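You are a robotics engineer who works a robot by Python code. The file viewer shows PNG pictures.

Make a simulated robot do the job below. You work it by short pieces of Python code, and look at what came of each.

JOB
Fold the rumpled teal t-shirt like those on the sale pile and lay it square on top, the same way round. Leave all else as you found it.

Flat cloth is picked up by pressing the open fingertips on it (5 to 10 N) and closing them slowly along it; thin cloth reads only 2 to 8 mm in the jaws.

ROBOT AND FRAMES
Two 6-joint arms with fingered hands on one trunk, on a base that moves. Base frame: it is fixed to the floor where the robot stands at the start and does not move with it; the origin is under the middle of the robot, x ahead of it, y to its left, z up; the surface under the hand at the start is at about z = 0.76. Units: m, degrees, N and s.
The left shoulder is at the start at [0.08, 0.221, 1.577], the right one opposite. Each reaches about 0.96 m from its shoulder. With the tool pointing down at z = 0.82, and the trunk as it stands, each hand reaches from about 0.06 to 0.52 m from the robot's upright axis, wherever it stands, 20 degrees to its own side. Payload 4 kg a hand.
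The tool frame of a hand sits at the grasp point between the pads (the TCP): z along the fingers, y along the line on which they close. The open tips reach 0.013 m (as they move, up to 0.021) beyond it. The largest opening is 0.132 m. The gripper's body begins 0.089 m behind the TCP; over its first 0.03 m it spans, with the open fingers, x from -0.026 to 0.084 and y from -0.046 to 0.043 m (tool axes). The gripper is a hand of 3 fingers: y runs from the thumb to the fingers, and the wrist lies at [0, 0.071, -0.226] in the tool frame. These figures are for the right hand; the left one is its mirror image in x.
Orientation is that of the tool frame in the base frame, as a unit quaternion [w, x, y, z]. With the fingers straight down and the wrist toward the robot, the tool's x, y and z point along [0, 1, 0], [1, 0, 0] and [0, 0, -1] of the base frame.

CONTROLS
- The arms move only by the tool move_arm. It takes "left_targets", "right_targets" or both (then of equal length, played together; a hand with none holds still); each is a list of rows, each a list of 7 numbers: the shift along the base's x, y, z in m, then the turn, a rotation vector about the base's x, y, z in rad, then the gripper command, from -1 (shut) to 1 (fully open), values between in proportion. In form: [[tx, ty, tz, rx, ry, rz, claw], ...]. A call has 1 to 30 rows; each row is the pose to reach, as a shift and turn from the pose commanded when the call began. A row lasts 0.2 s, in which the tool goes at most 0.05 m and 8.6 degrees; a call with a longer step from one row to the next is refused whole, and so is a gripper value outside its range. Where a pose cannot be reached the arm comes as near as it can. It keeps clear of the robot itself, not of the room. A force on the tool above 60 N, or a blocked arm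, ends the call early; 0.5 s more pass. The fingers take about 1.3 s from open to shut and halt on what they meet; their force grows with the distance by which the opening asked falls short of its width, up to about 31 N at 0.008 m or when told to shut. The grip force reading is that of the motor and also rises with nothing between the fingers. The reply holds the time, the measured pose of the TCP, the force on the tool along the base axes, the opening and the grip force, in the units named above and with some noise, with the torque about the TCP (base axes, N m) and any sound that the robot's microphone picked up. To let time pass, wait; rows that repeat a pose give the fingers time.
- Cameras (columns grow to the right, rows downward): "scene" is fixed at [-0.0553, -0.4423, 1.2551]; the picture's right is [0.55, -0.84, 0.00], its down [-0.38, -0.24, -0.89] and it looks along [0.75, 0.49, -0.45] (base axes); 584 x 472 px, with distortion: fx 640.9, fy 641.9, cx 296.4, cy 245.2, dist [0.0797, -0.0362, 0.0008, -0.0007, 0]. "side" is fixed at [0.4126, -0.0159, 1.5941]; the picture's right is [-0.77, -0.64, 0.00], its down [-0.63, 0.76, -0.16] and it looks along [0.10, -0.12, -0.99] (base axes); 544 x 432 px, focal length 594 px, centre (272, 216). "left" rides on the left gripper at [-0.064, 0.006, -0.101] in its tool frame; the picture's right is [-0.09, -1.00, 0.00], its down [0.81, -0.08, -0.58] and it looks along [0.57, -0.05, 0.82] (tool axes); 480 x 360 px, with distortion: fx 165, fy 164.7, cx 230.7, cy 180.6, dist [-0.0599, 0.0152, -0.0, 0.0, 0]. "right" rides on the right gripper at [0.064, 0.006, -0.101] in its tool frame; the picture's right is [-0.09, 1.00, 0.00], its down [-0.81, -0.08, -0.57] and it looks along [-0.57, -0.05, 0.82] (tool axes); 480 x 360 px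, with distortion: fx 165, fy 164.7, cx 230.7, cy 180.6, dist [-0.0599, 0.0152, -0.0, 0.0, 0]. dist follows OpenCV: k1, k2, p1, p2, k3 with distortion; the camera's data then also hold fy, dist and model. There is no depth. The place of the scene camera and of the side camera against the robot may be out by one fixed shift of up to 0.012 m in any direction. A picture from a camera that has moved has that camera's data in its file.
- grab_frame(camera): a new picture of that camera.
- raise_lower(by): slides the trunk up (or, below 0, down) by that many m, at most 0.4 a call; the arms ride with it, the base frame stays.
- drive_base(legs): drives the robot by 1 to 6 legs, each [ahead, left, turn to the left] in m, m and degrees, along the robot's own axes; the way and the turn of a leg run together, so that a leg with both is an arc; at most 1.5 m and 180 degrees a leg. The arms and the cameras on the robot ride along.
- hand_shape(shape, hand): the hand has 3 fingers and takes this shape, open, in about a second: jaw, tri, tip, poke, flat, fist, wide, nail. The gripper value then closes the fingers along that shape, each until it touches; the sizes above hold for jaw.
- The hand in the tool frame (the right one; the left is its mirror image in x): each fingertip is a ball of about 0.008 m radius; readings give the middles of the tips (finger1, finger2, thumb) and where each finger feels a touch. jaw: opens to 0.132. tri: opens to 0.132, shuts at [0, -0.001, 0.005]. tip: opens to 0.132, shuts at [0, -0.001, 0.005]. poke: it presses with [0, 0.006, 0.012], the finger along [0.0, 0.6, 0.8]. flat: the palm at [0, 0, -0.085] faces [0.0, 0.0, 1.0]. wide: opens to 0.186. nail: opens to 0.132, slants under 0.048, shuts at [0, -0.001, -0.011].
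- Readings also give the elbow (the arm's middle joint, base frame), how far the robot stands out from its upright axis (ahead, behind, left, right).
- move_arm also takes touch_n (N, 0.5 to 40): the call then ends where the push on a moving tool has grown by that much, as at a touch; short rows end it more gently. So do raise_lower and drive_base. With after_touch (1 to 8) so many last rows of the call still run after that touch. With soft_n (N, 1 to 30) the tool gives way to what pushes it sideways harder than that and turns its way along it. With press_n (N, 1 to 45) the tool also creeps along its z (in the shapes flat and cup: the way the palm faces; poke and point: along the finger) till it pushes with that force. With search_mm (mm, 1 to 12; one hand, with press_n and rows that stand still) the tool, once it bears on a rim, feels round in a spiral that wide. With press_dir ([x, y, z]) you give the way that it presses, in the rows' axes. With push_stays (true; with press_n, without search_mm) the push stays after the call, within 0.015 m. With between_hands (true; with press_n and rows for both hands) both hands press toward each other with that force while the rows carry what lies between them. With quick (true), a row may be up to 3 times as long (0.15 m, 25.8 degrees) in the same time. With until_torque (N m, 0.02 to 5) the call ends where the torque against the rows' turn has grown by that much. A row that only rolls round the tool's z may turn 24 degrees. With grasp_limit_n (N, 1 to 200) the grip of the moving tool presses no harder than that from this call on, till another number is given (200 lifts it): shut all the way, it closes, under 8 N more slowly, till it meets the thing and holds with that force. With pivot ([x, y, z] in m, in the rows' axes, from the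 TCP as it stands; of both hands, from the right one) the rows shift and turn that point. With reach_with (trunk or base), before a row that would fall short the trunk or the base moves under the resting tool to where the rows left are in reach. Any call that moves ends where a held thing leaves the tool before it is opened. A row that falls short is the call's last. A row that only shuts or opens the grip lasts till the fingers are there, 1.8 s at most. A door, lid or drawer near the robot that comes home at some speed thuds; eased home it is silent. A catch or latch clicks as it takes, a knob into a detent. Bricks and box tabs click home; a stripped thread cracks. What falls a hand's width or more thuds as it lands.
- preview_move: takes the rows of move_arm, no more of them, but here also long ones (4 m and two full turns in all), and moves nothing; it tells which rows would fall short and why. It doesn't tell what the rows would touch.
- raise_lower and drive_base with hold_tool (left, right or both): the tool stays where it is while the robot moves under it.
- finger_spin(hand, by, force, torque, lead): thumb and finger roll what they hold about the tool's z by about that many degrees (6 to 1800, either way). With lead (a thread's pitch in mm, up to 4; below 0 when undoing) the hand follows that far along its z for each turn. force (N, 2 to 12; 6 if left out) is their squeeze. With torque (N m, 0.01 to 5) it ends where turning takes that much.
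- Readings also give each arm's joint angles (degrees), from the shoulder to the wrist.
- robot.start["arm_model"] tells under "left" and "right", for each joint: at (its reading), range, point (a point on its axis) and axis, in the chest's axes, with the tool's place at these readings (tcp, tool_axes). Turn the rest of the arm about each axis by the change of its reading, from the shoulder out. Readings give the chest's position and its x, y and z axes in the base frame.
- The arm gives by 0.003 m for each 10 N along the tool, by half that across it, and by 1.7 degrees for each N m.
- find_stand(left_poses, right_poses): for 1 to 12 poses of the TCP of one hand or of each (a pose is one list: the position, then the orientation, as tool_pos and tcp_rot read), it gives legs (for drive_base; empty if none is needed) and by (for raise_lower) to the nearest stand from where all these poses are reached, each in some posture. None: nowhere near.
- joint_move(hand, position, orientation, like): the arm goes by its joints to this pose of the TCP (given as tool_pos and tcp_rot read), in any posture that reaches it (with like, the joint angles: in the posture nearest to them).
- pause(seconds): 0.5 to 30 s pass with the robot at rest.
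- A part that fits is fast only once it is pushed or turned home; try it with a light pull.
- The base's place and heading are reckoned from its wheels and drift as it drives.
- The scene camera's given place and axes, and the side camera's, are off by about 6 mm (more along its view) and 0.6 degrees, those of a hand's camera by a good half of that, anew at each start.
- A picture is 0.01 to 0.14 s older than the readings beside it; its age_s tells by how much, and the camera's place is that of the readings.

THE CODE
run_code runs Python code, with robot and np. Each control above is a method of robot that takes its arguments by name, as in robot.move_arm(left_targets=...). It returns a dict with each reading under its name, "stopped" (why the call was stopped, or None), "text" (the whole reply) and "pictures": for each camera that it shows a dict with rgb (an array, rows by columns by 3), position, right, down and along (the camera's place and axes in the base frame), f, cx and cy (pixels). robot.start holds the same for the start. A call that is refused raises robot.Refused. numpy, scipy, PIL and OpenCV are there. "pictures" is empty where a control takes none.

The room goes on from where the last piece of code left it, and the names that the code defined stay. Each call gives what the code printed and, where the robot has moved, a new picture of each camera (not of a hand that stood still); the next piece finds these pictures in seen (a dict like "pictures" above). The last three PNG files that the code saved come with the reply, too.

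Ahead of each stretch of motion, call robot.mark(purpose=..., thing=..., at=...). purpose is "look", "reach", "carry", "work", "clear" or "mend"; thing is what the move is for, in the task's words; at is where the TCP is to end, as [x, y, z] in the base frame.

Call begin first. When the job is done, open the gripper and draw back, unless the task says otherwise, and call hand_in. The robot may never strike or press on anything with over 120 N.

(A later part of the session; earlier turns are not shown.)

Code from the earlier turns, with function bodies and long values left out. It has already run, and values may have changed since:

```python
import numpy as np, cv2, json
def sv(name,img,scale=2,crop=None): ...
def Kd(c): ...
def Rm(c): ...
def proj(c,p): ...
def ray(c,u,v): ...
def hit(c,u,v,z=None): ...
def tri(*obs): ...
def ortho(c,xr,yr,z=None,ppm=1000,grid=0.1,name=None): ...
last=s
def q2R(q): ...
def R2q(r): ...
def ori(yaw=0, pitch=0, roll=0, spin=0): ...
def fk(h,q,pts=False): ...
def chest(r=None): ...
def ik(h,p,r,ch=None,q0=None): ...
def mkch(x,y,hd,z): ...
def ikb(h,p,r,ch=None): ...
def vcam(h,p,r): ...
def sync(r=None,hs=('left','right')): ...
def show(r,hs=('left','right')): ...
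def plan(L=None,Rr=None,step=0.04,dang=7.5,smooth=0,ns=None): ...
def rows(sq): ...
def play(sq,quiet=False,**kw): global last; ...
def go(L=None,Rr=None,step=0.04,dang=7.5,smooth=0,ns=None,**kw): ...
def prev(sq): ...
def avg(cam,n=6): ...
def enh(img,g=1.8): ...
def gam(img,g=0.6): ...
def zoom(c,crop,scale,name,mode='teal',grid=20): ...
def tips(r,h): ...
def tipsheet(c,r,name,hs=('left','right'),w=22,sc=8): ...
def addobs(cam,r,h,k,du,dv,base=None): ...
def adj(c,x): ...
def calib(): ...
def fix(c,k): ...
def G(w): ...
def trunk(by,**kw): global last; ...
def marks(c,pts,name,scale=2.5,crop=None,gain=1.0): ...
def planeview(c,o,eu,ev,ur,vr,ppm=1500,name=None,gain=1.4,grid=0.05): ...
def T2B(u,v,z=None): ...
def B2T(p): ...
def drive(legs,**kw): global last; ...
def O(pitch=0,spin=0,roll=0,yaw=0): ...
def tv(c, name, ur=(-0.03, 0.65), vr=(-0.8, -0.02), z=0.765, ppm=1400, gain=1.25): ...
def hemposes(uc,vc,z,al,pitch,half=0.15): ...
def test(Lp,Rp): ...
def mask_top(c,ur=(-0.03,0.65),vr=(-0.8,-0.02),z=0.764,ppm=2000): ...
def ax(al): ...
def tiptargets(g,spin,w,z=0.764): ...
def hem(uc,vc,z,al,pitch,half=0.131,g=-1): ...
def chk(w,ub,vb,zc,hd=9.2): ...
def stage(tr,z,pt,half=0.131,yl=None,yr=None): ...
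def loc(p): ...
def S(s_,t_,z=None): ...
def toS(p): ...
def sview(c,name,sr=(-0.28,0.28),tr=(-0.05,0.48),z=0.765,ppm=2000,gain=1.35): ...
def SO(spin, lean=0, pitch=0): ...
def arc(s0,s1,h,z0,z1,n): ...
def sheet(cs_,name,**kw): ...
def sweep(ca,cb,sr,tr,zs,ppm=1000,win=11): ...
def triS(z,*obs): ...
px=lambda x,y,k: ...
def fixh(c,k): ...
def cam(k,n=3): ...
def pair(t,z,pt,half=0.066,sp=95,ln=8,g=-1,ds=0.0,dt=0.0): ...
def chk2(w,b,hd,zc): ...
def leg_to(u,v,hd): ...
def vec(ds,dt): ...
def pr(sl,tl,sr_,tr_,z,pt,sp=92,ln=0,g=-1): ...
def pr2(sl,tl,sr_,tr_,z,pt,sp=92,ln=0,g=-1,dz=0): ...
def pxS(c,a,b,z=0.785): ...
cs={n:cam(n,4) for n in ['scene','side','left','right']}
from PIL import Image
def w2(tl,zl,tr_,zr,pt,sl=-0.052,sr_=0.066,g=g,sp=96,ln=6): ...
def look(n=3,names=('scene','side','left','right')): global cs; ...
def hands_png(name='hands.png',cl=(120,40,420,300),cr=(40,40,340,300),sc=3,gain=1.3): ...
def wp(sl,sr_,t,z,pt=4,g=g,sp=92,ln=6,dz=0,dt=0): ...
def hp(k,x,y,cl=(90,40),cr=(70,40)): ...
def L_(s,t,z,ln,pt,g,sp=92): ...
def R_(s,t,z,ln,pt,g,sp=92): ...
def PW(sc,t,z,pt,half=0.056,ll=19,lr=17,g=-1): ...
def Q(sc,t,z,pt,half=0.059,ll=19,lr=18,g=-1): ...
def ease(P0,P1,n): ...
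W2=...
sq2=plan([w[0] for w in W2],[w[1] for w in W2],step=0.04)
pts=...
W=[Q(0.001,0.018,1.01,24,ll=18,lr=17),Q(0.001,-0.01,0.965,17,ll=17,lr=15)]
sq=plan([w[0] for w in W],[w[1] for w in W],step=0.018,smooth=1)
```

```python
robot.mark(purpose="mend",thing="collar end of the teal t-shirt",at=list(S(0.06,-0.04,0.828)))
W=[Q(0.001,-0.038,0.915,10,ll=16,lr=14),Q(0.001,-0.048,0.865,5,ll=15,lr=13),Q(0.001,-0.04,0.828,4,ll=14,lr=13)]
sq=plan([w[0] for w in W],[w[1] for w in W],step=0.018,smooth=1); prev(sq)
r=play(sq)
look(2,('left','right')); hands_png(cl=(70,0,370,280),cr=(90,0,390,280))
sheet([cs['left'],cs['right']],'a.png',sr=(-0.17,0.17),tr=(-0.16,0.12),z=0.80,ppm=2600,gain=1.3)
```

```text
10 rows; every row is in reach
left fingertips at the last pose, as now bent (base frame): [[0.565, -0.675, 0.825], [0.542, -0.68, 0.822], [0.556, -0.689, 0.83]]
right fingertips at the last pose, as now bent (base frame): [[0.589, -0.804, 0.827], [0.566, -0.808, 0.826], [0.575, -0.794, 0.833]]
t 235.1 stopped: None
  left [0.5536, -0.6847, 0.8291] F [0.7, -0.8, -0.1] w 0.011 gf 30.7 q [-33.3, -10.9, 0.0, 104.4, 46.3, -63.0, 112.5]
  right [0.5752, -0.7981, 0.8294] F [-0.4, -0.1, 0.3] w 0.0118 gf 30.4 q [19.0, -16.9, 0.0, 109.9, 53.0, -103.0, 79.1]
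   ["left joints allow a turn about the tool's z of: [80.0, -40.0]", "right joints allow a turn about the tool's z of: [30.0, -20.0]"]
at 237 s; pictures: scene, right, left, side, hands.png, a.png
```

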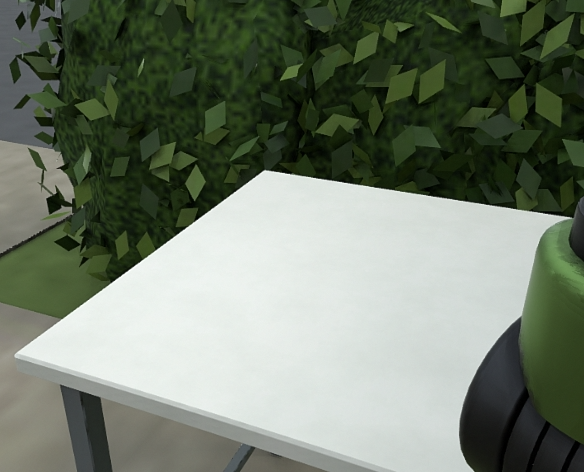

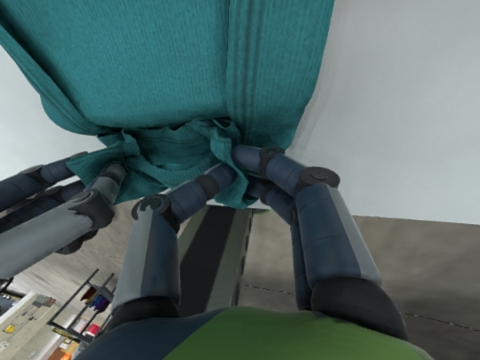

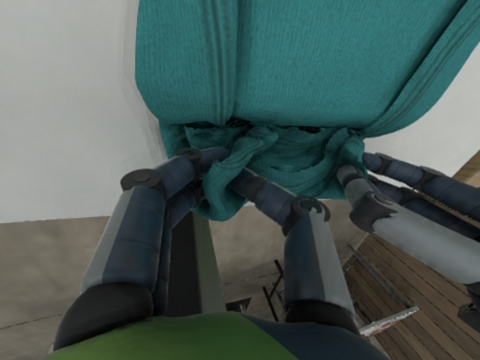

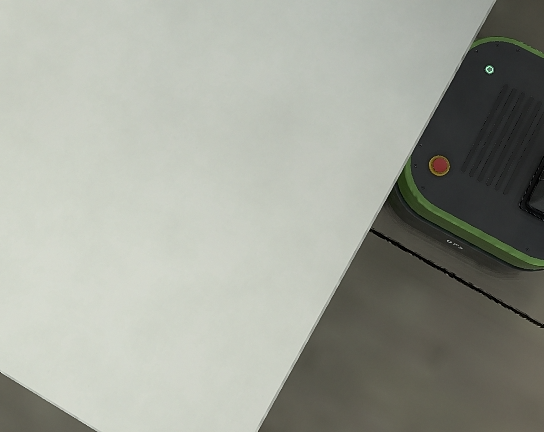

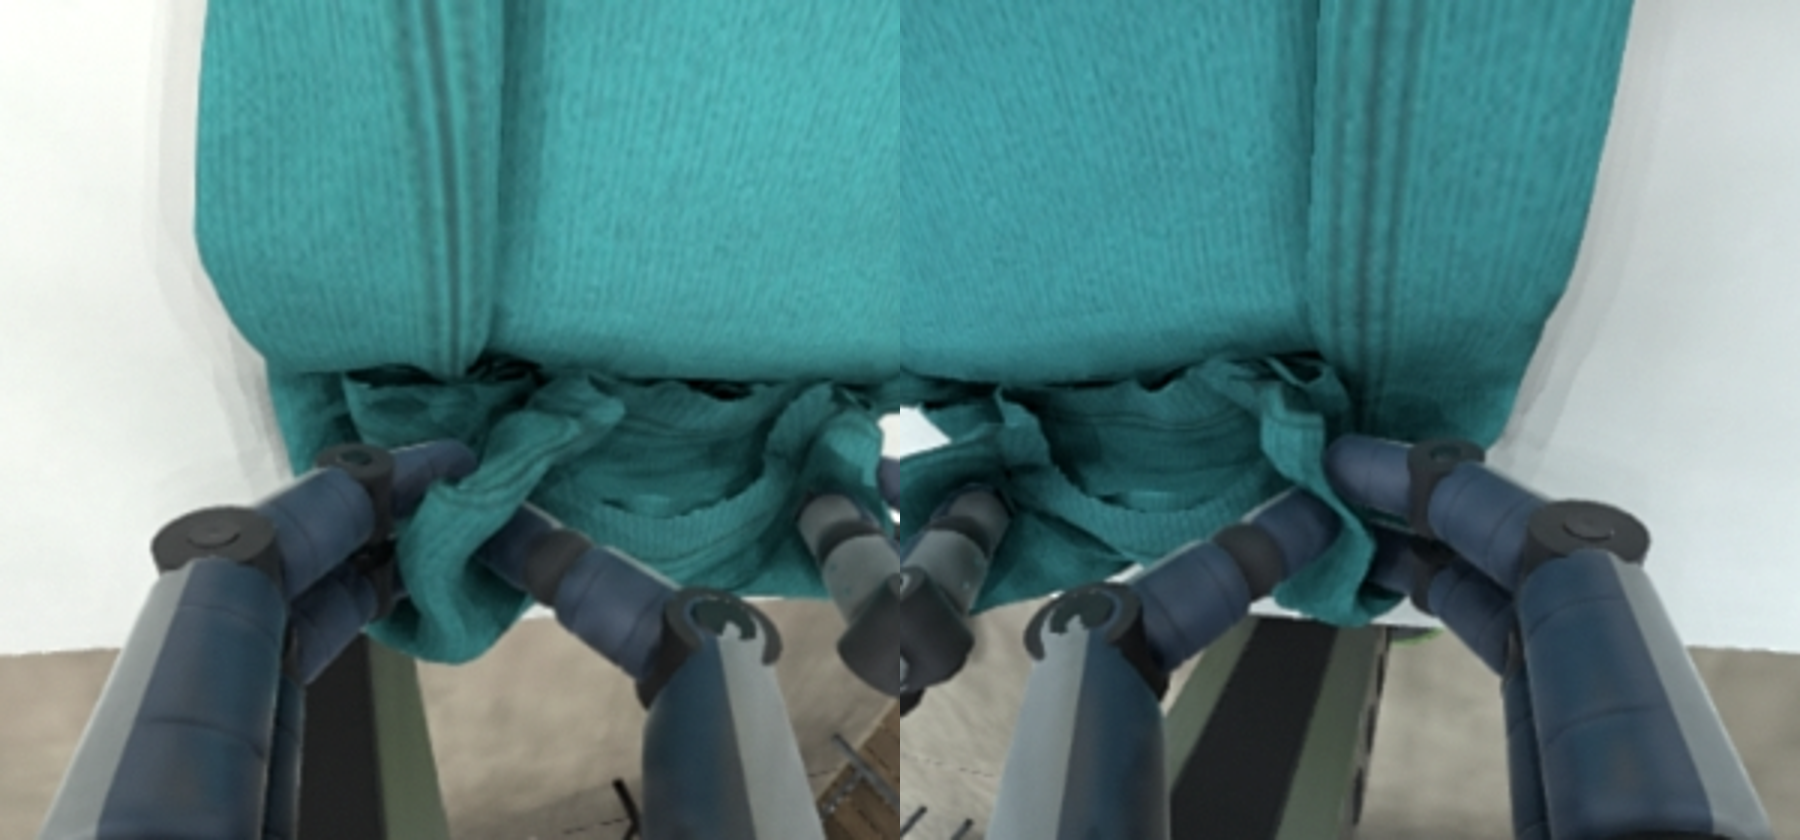

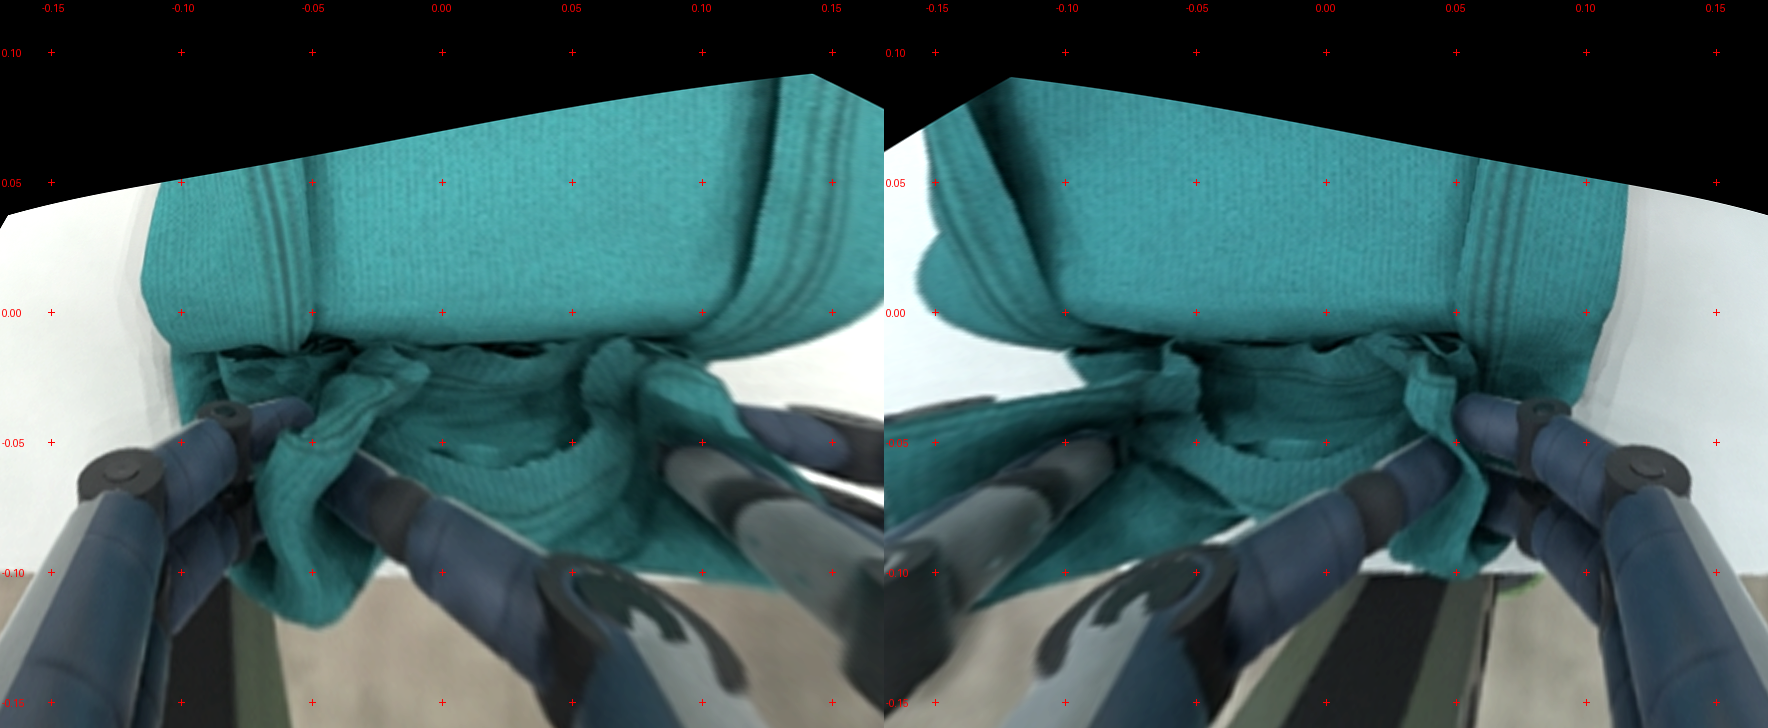

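```python
import cv2
from scipy.ndimage import gaussian_filter, uniform_filter, map_coordinates
look(8,('left','right'))
def sample(c,sg,tg,z):
    e1=np.array(S(1,0,0))-np.array(S(0,0,0)); e2=np.array(S(0,1,0))-np.array(S(0,0,0))
    P=np.array(S(0,0,z))[None,:]+sg.ravel()[:,None]*e1+tg.ravel()[:,None]*e2
    uv=np.array(proj(c,P)); g=c['rgb'].astype(float)[:,:,1]
    out=map_coordinates(g,[uv[:,1],uv[:,0]],order=1,cval=np.nan)
    return out.reshape(sg.shape)
def sweep(cl,cr,sr,tr,zs,res=0.0006,win=0.016):
    sg,tg=np.meshgrid(np.arange(sr[0],sr[1],res),np.arange(tr[0],tr[1],res)); C=[]
    w=int(win/res)
    for z in zs:
        A=[sample(c,sg,tg,z) for c in (cl,cr)]; m=~(np.isnan(A[0])|np.isnan(A[1]))
        A=[np.where(np.isnan(a),np.nanmean(a),a) for a in A]
        A=[(gaussian_filter(a,0.0008/res)-gaussian_filter(a,0.004/res))*m for a in A]
        C.append(uniform_filter(A[0]*A[1],w)/np.sqrt(uniform_filter(A[0]**2,w)*uniform_filter(A[1]**2,w)+1e-6))
    C=np.array(C); return sg,tg,np.array(zs)[C.argmax(0)],C.max(0)
zs=np.arange(0.80,0.855,0.001)
sg,tg,Z,Cc=sweep(cs['left'],cs['right'],(-0.11,0.11),(0.0,0.07),zs)
for t_ in (0.015,0.035,0.05):
    i=np.argmin(abs(tg[:,0]-t_)); print(t_,' '.join('%.2f:%.3f(%.1f)'%(sg[0,j],Z[i,j],Cc[i,j]) for j in range(16,sg.shape[1]-10,17)))
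```

```text
0.015 -0.10:0.826(0.7) -0.09:0.818(0.4) -0.08:0.827(0.6) -0.07:0.827(0.3) -0.06:0.834(0.5) -0.05:0.834(0.7) -0.04:0.831(0.7) -0.03:0.842(0.7) -0.02:0.852(0.6) -0.01:0.852(0.8) 0.00:0.854(0.8) 0.01:0.854(0.9) 0.02:0.849(0.8) 0.03:0.842(0.9) 0.04:0.833(0.9) 0.05:0.829(0.6) 0.06:0.837(0.5) 0.07:0.829(0.3) 0.08:0.827(0.7) 0.09:0.835(0.6) 0.10:0.836(0.7)
0.035 -0.10:0.839(0.6) -0.09:0.854(0.9) -0.08:0.828(0.7) -0.07:0.848(0.6) -0.06:0.848(0.8) -0.05:0.835(0.8) -0.04:0.831(0.7) -0.03:0.830(0.7) -0.02:0.831(0.7) -0.01:0.830(0.6) 0.00:0.830(0.7) 0.01:0.830(0.7) 0.02:0.830(0.8) 0.03:0.830(0.6) 0.04:0.831(0.6) 0.05:0.836(0.7) 0.06:0.837(0.8) 0.07:0.848(0.5) 0.08:0.841(0.7) 0.09:0.826(0.4) 0.10:0.837(1.0)
0.05 -0.10:0.835(1.0) -0.09:0.841(1.0) -0.08:0.847(1.0) -0.07:0.839(0.7) -0.06:0.839(0.8) -0.05:0.836(0.8) -0.04:0.844(0.4) -0.03:0.849(0.6) -0.02:0.831(0.4) -0.01:0.830(0.6) 0.00:0.830(0.8) 0.01:0.830(0.8) 0.02:0.830(0.7) 0.03:0.830(0.6) 0.04:0.851(0.5) 0.05:0.833(0.6) 0.06:0.837(0.9) 0.07:0.853(0.9) 0.08:0.841(0.9) 0.09:0.835(0.7) 0.10:0.831(0.9)
at 237 s; pictures: none, as the robot has not moved
```

```python
robot.mark(purpose="mend",thing="right side flap of the teal t-shirt",at=list(S(0.08,0.115,0.845)))
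g=G(0.03)
Rw=[R_(0.067,-0.04,0.828,12,4,G(0.028)),R_(0.07,-0.035,0.875,9,4,g),R_(0.078,0.06,0.89,0,3,g),R_(0.08,0.115,0.878,-8,2,g)]
sq=plan(None,Rw,step=0.03,ns=[3,2,3,3]); prev(sq)
r=play(sq)
look(3,('left','right')); hands_png(cl=(130,0,430,280),cr=(90,0,390,280))
sheet([cs['right']],'a.png',sr=(-0.17,0.17),tr=(-0.12,0.24),z=0.835,ppm=2600,gain=1.3)
```

```text
12 rows; every row is in reach
right fingertips at the last pose, as now bent (base frame): [[0.745, -0.796, 0.878], [0.722, -0.8, 0.877], [0.731, -0.784, 0.879]]
t 239.6 stopped: None
  right [0.7327, -0.7904, 0.8785] F [-0.4, -0.1, 0.2] w 0.0305 gf 0.0 q [4.1, 6.4, 0.0, 99.7, 33.3, -102.5, 95.7]
   ["right joints allow a turn about the tool's z of: [70.0, -20.0]"]
at 240 s; pictures: scene, right, side, hands.png, a.png
```

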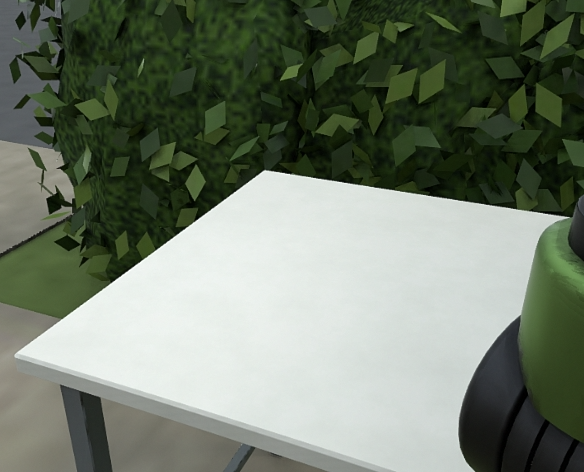

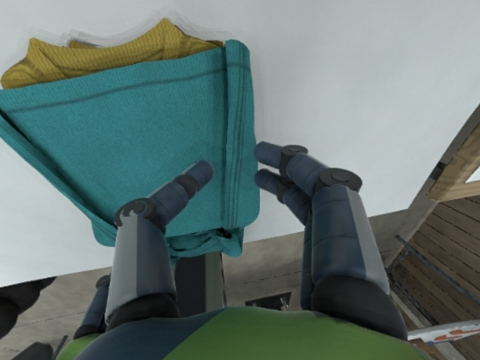

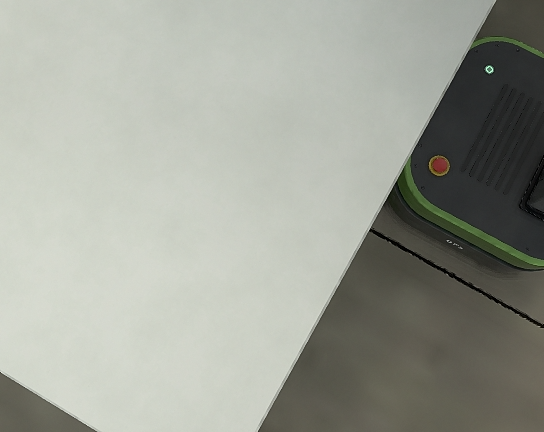

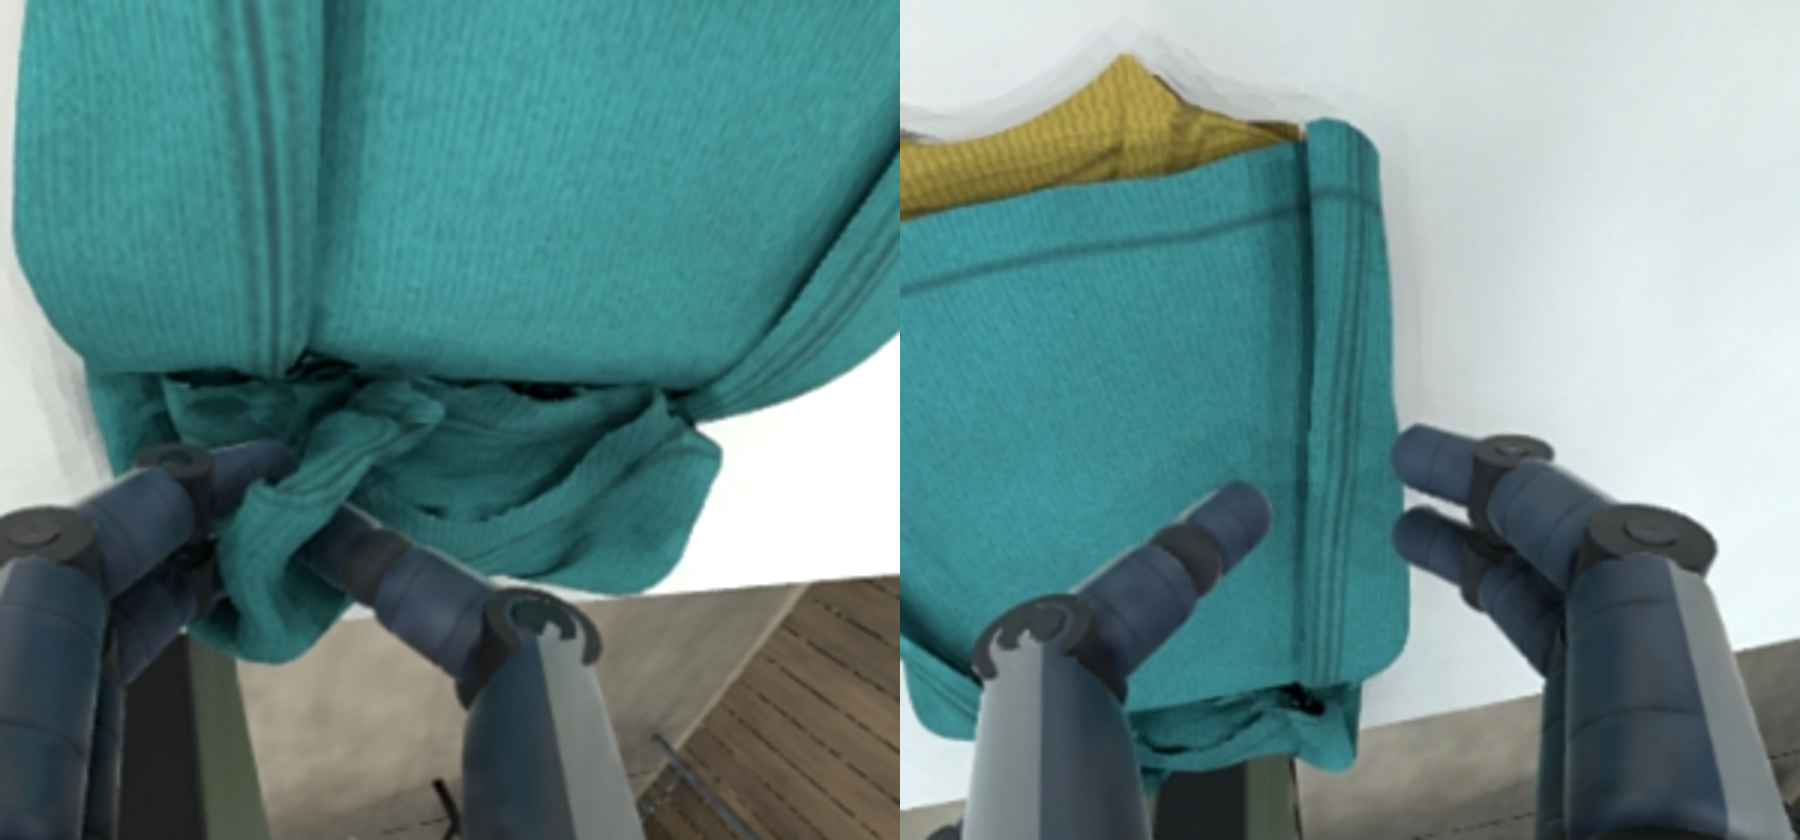

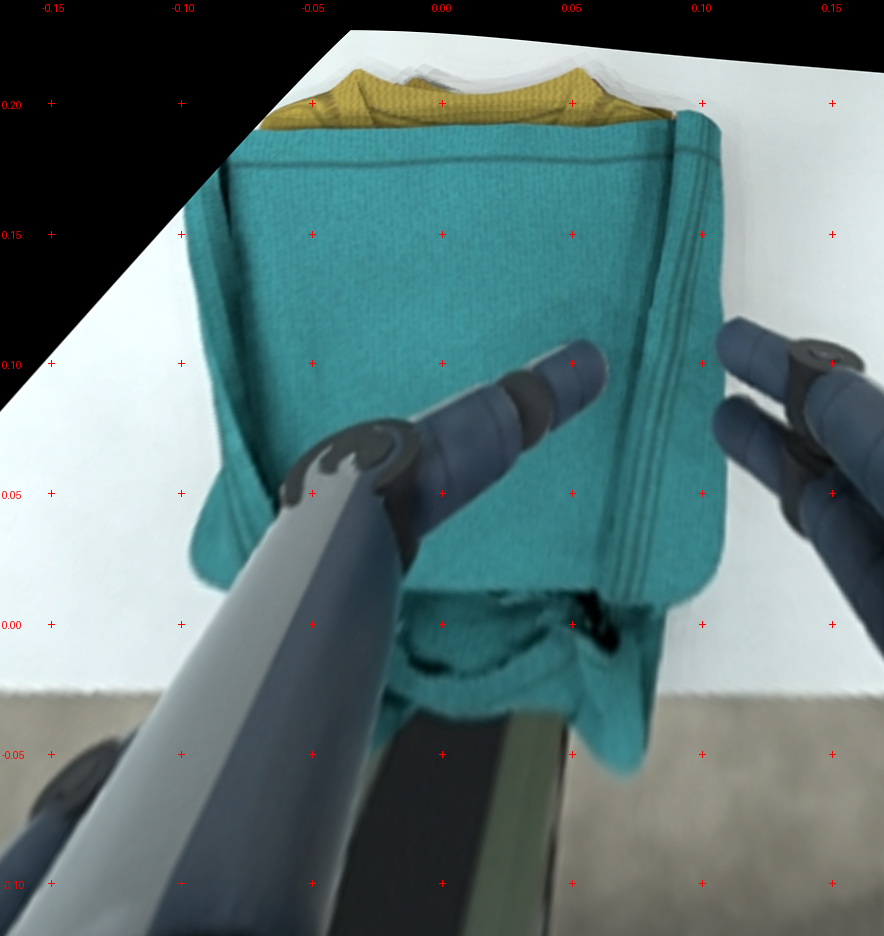

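```python
Rw=[R_(0.078,0.112,0.848,-14,2,G(0.03)),R_(0.078,0.112,0.848,-14,2,G(0.03)),R_(0.082,0.112,0.846,-16,2,G(0.015)),R_(0.084,0.112,0.845,-18,2,-1),R_(0.084,0.112,0.845,-18,2,-1)]
sq=plan(None,Rw,step=0.015,ns=[2,1,3,3,2]); prev(sq)
r=play(sq)
print([ (np.round(toS(p),3).tolist(),round(float(p[2]),4)) for p in tips(last,'right')])
look(2,('left','right')); hands_png(cl=(160,0,460,280),cr=(90,0,390,280))
```

```text
12 rows; every row is in reach
right fingertips at the last pose, as now bent (base frame): [[0.745, -0.816, 0.849], [0.722, -0.82, 0.847], [0.727, -0.773, 0.835]]
t 242.6 stopped: None
  right [0.7308, -0.7945, 0.8467] F [0.0, -0.5, 0.2] w 0.0 gf 30.8 q [-1.0, 5.4, 0.0, 95.9, 22.2, -96.9, 96.1]
   ["right joints allow a turn about the tool's z of: [70.0, -30.0]"]
[([0.088, 0.123], 0.8436), ([0.087, 0.099], 0.8422), ([0.083, 0.111], 0.8436)]
at 244 s; pictures: scene, right, side, hands.png
```

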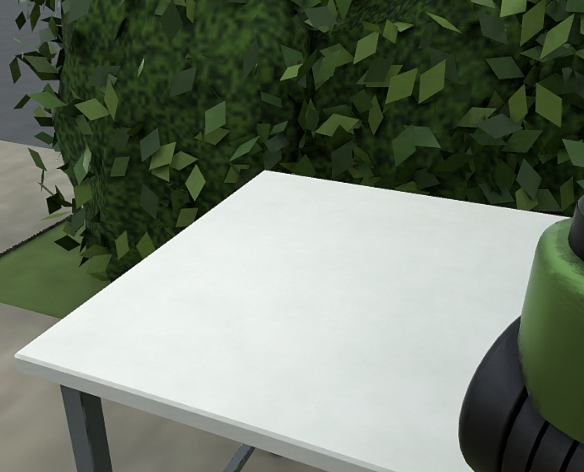

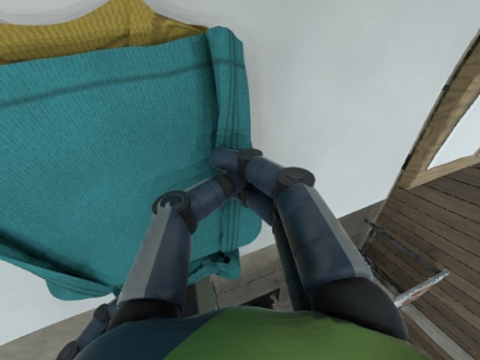

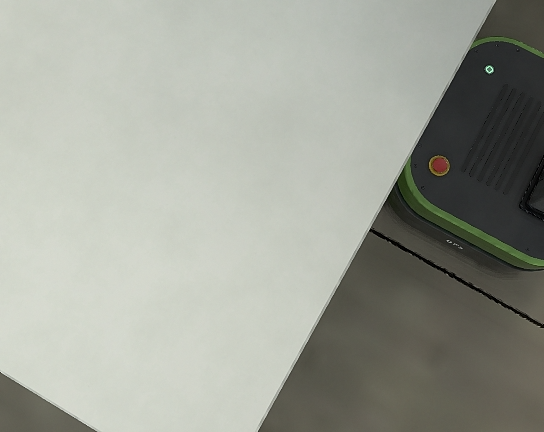

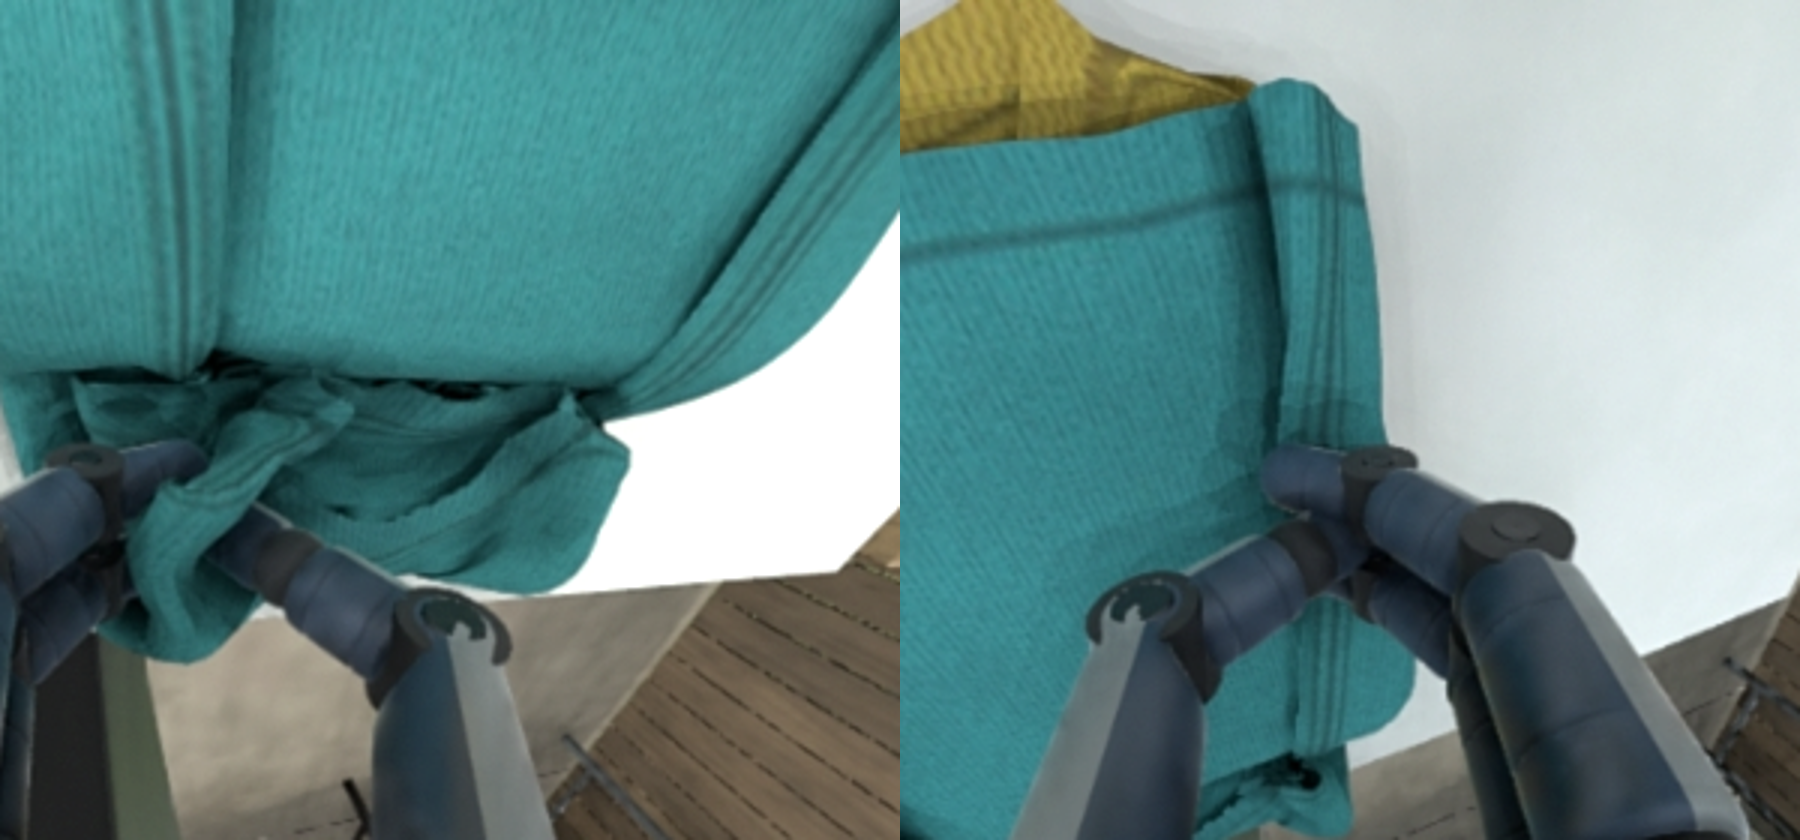

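```python
look(6,('left','right'))
rows_=[]
for z in (0.815,0.825,0.835):
    rows_.append(np.hstack([np.array(sview(cs[k],None,sr=(-0.13,0.14),tr=(-0.02,0.10),z=z,ppm=3000,gain=1.5)) for k in ('left','right')]))
Image.fromarray(np.vstack(rows_)).save('a.png')
for k in ('left','right'): print(k,toS(np.array(cs[k]['position'])).round(3),cs[k]['position'][2])
```

```text
left [-0.087  0.015] 0.93126303
right [0.06  0.172] 0.94646718
at 249 s; pictures: a.png
```

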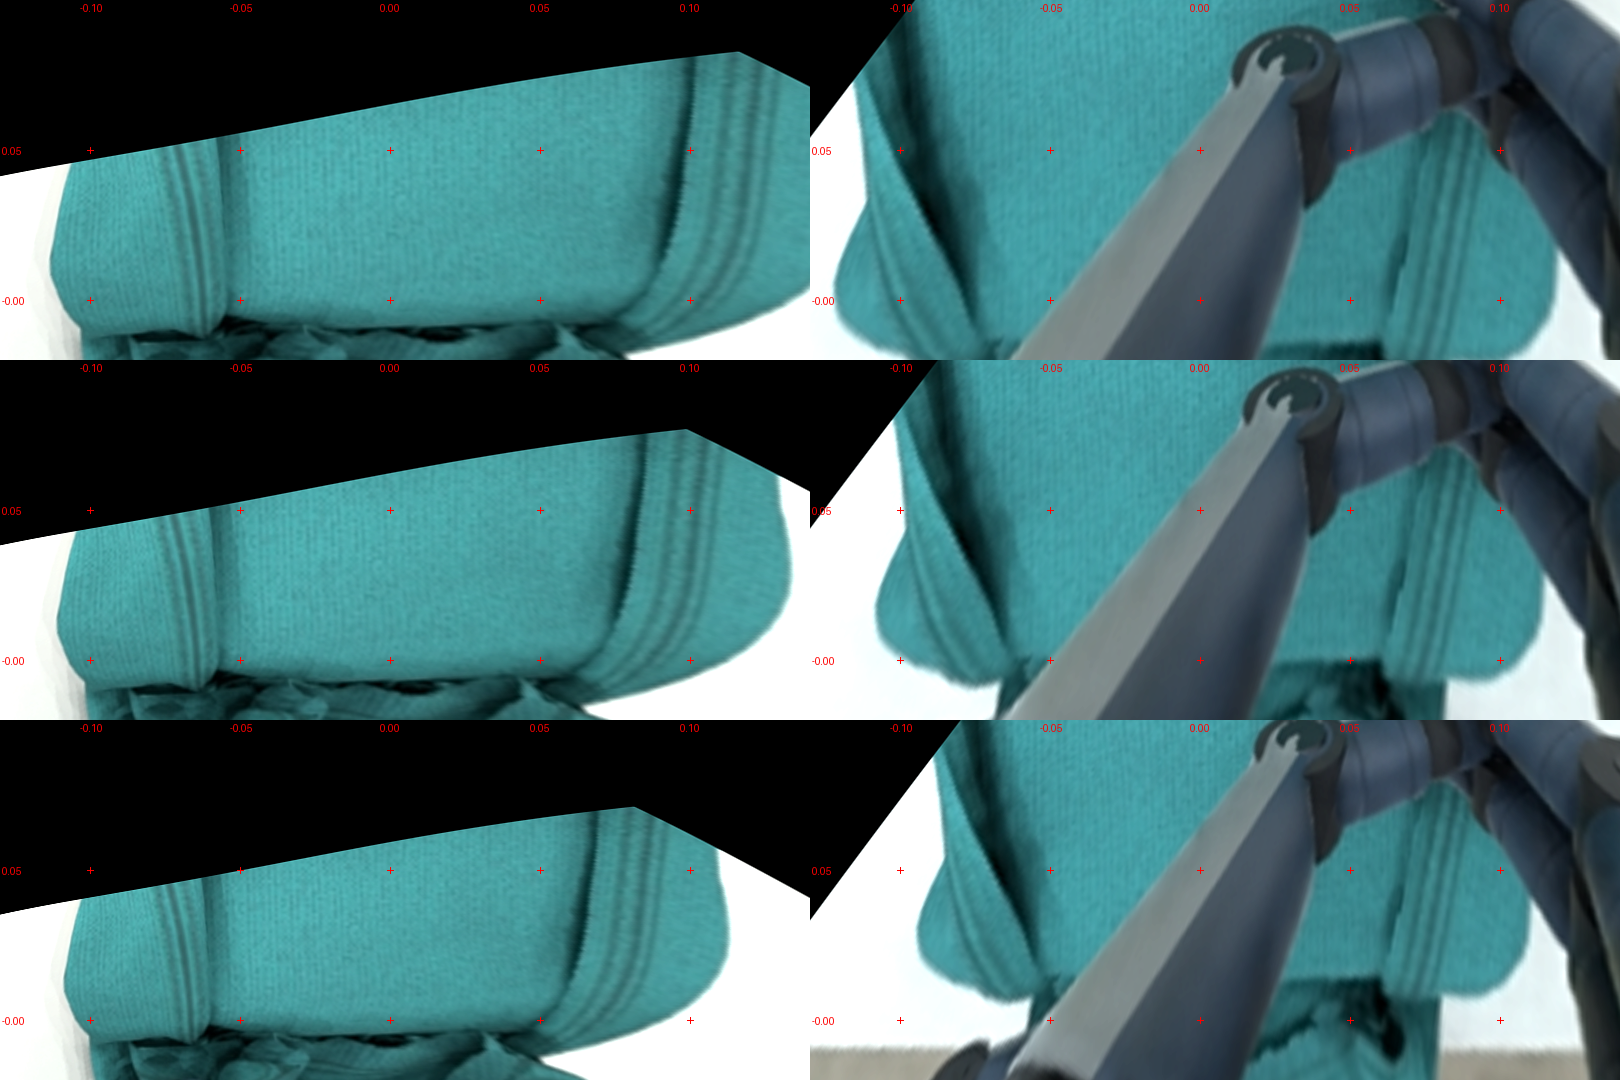

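```python
Rw=[R_(0.085,0.112,0.8405,-14,1,-1),R_(0.045,0.112,0.8405,-8,1,-1)]
sq=plan(None,Rw,step=0.007,ns=[2,7]); prev(sq)
r=play(sq)
print([ (np.round(toS(p),3).tolist(),round(float(p[2]),4)) for p in tips(last,'right')])
look(2,('left','right')); hands_png(cl=(160,0,460,280),cr=(90,0,390,280))
sheet([cs['left'],cs['right']],'a.png',sr=(-0.15,0.15),tr=(-0.06,0.23),z=0.833,ppm=2800,gain=1.3)
```

```text
9 rows; every row is in reach
right fingertips at the last pose, as now bent (base frame): [[0.733, -0.747, 0.839], [0.71, -0.751, 0.84], [0.724, -0.764, 0.844]]
t 253.7 stopped: None
  right [0.7211, -0.7564, 0.8402] F [1.2, 0.4, -0.1] w 0.0 gf 30.8 q [-0.8, 5.7, 0.0, 94.0, 32.1, -95.4, 97.1]
   ["right joints allow a turn about the tool's z of: [70.0, -30.0]"]
[([0.042, 0.121], 0.8386), ([0.04, 0.097], 0.8374), ([0.049, 0.108], 0.8408)]
at 255 s; pictures: scene, right, side, hands.png, a.png
```

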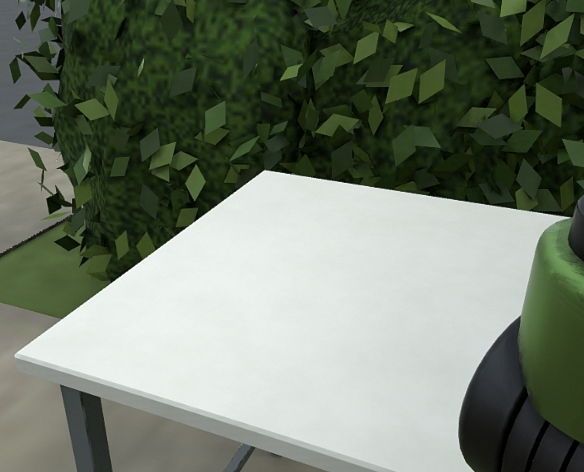

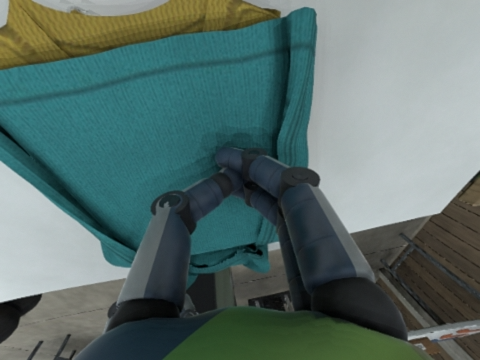

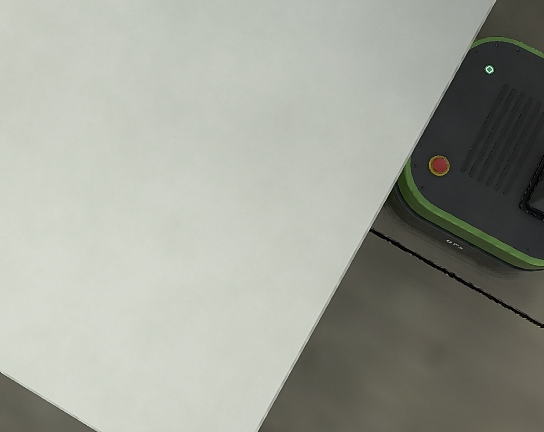

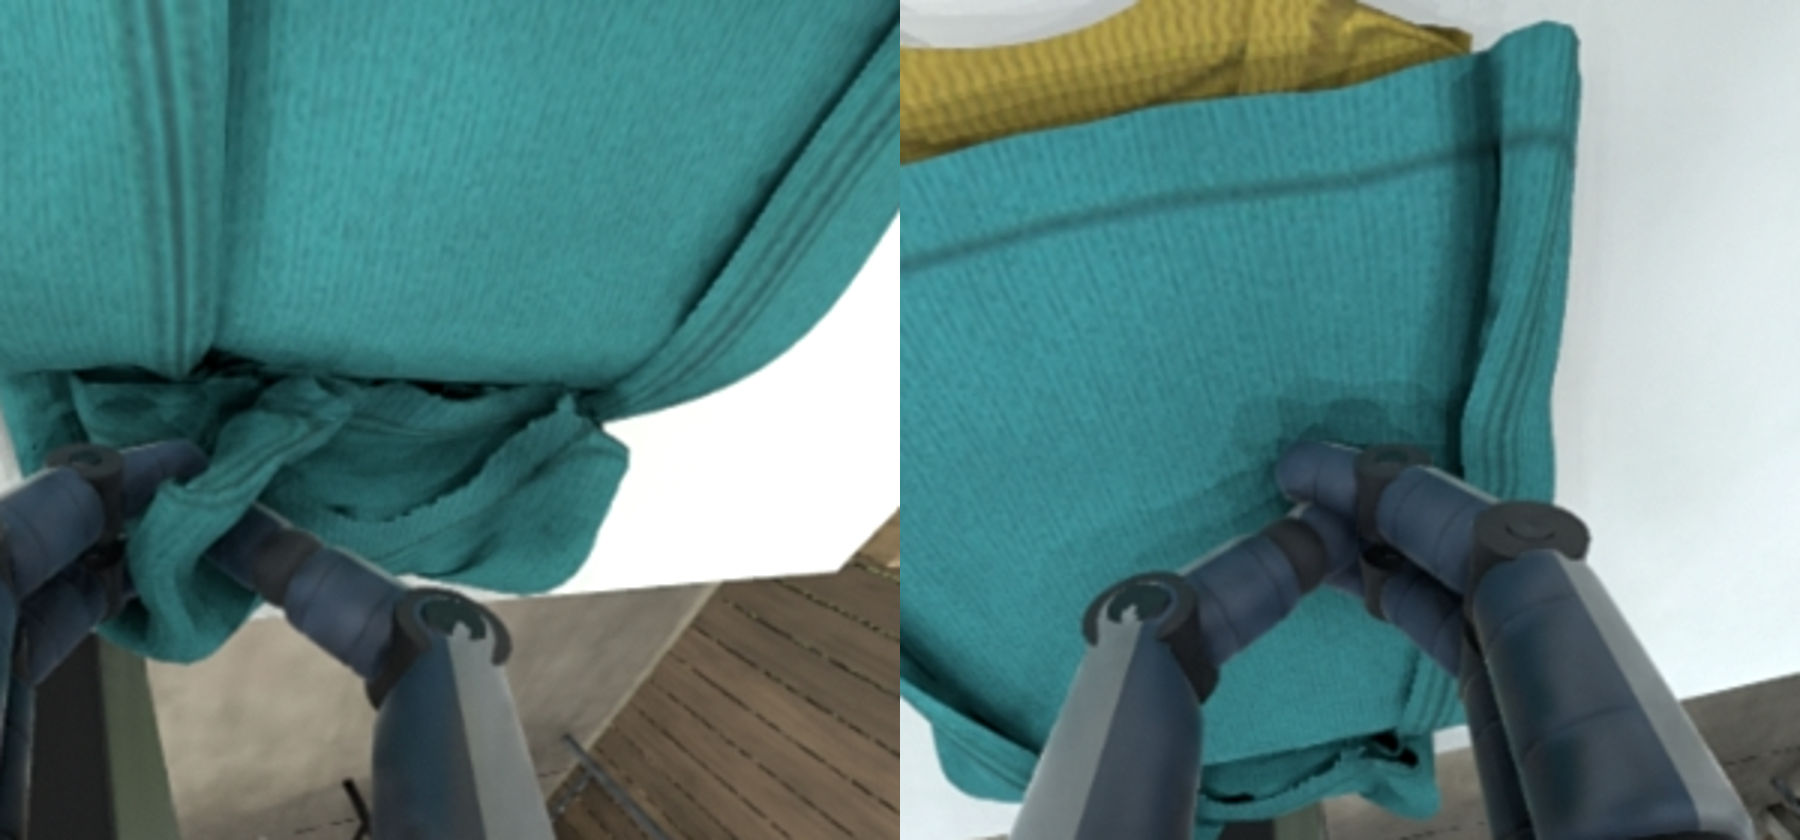

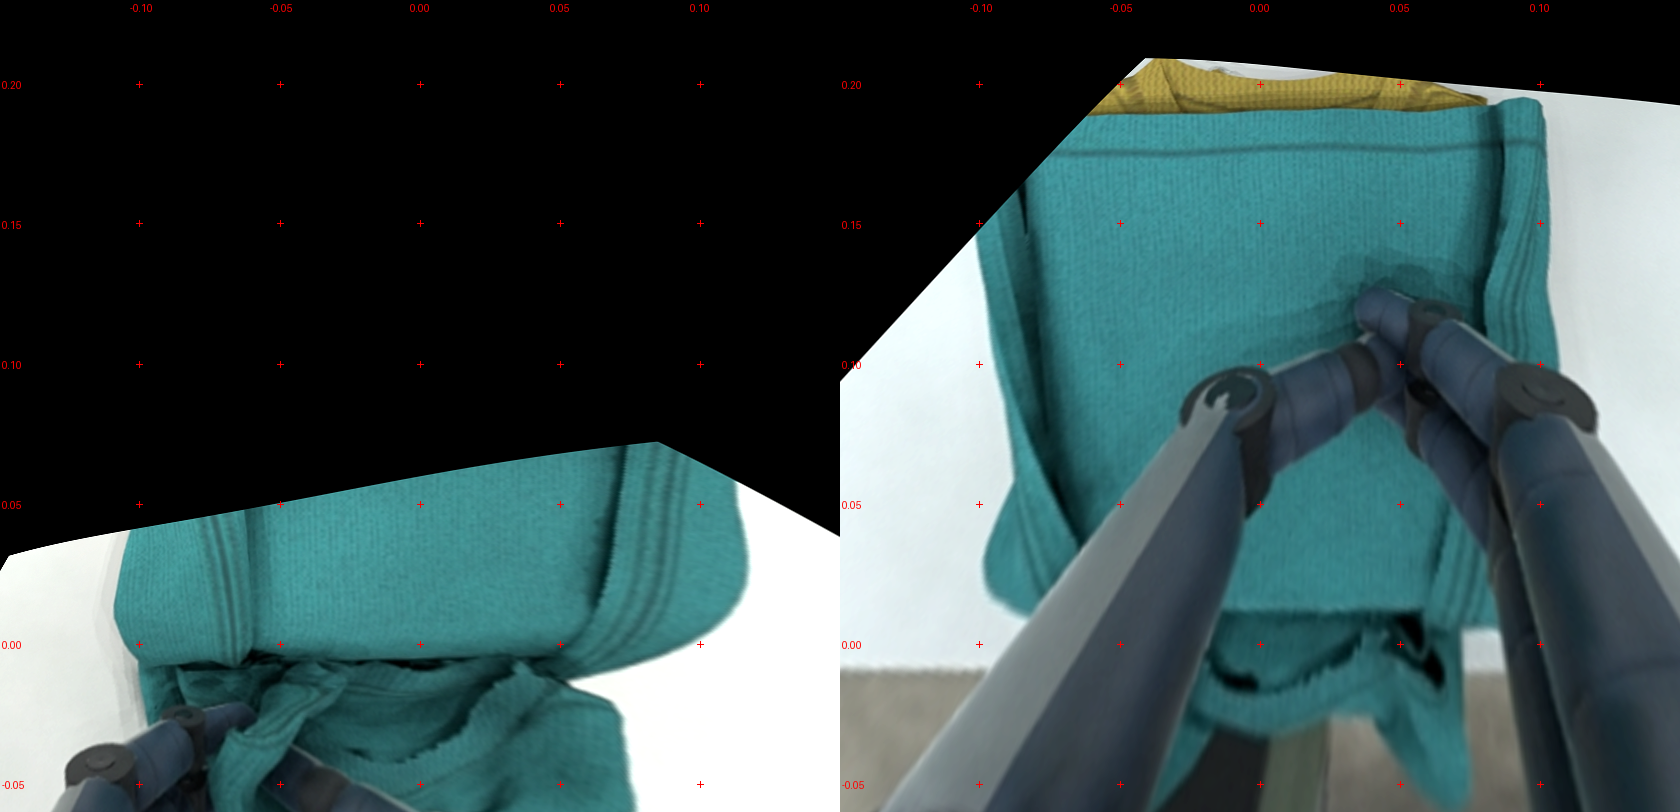

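```python
robot.mark(purpose="mend",thing="right side flap of the teal t-shirt",at=list(S(0.074,0.05,0.835)))
g=G(0.034)
Rw=[R_(0.048,0.108,0.858,-6,1,G(0.012)),R_(0.072,0.06,0.862,-4,0,g),R_(0.074,0.052,0.848,-4,0,g)]
sq=plan(None,Rw,step=0.02,ns=[2,3,2]); prev(sq)
r=play(sq)
sq=plan(None,[R_(0.074,0.052,0.829,-4,0,g)],step=0.003)
r=play(sq,touch_n=2.5)
print([l for l in r['text'].split('\n') if 'touch' in l])
print([ (np.round(toS(p),3).tolist(),round(float(p[2]),4)) for p in tips(last,'right')])
look(2,('left','right')); hands_png(cl=(180,0,480,280),cr=(90,0,390,280))
```

```text
7 rows; every row is in reach
right fingertips at the last pose, as now bent (base frame): [[0.68, -0.791, 0.847], [0.657, -0.794, 0.846], [0.67, -0.801, 0.849]]
t 257.5 stopped: None
  right [0.6675, -0.7979, 0.8483] F [0.8, -0.4, -0.7] w 0.0331 gf 0.0 q [6.3, -2.6, 0.0, 104.4, 36.8, -101.3, 93.6]
   ["right joints allow a turn about the tool's z of: [70.0, -20.0]"]
  [right off by 0.0117]
t 259.1 stopped: stopped in row 5 (right hand): the force on the tool changed by as much as was asked; the commanded pose now lies on the row's line, as far along as the tool got
  right [0.6687, -0.7958, 0.8405] F [-0.3, -0.3, 0.6] w 0.0345 gf 0.0 q [6.2, -2.6, 0.0, 103.1, 36.7, -100.3, 92.9]
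   ["right joints allow a turn about the tool's z of: [70.0, -20.0]", "stopped in row 5 (right hand): the force on the tool changed by as much as was asked; the commanded pose now lies on the row's line, as far along as the tool got"]
[]
[([0.099, 0.061], 0.8369), ([0.098, 0.037], 0.8369), ([0.048, 0.05], 0.8347)]
at 259 s; pictures: scene, right, side, hands.png
```

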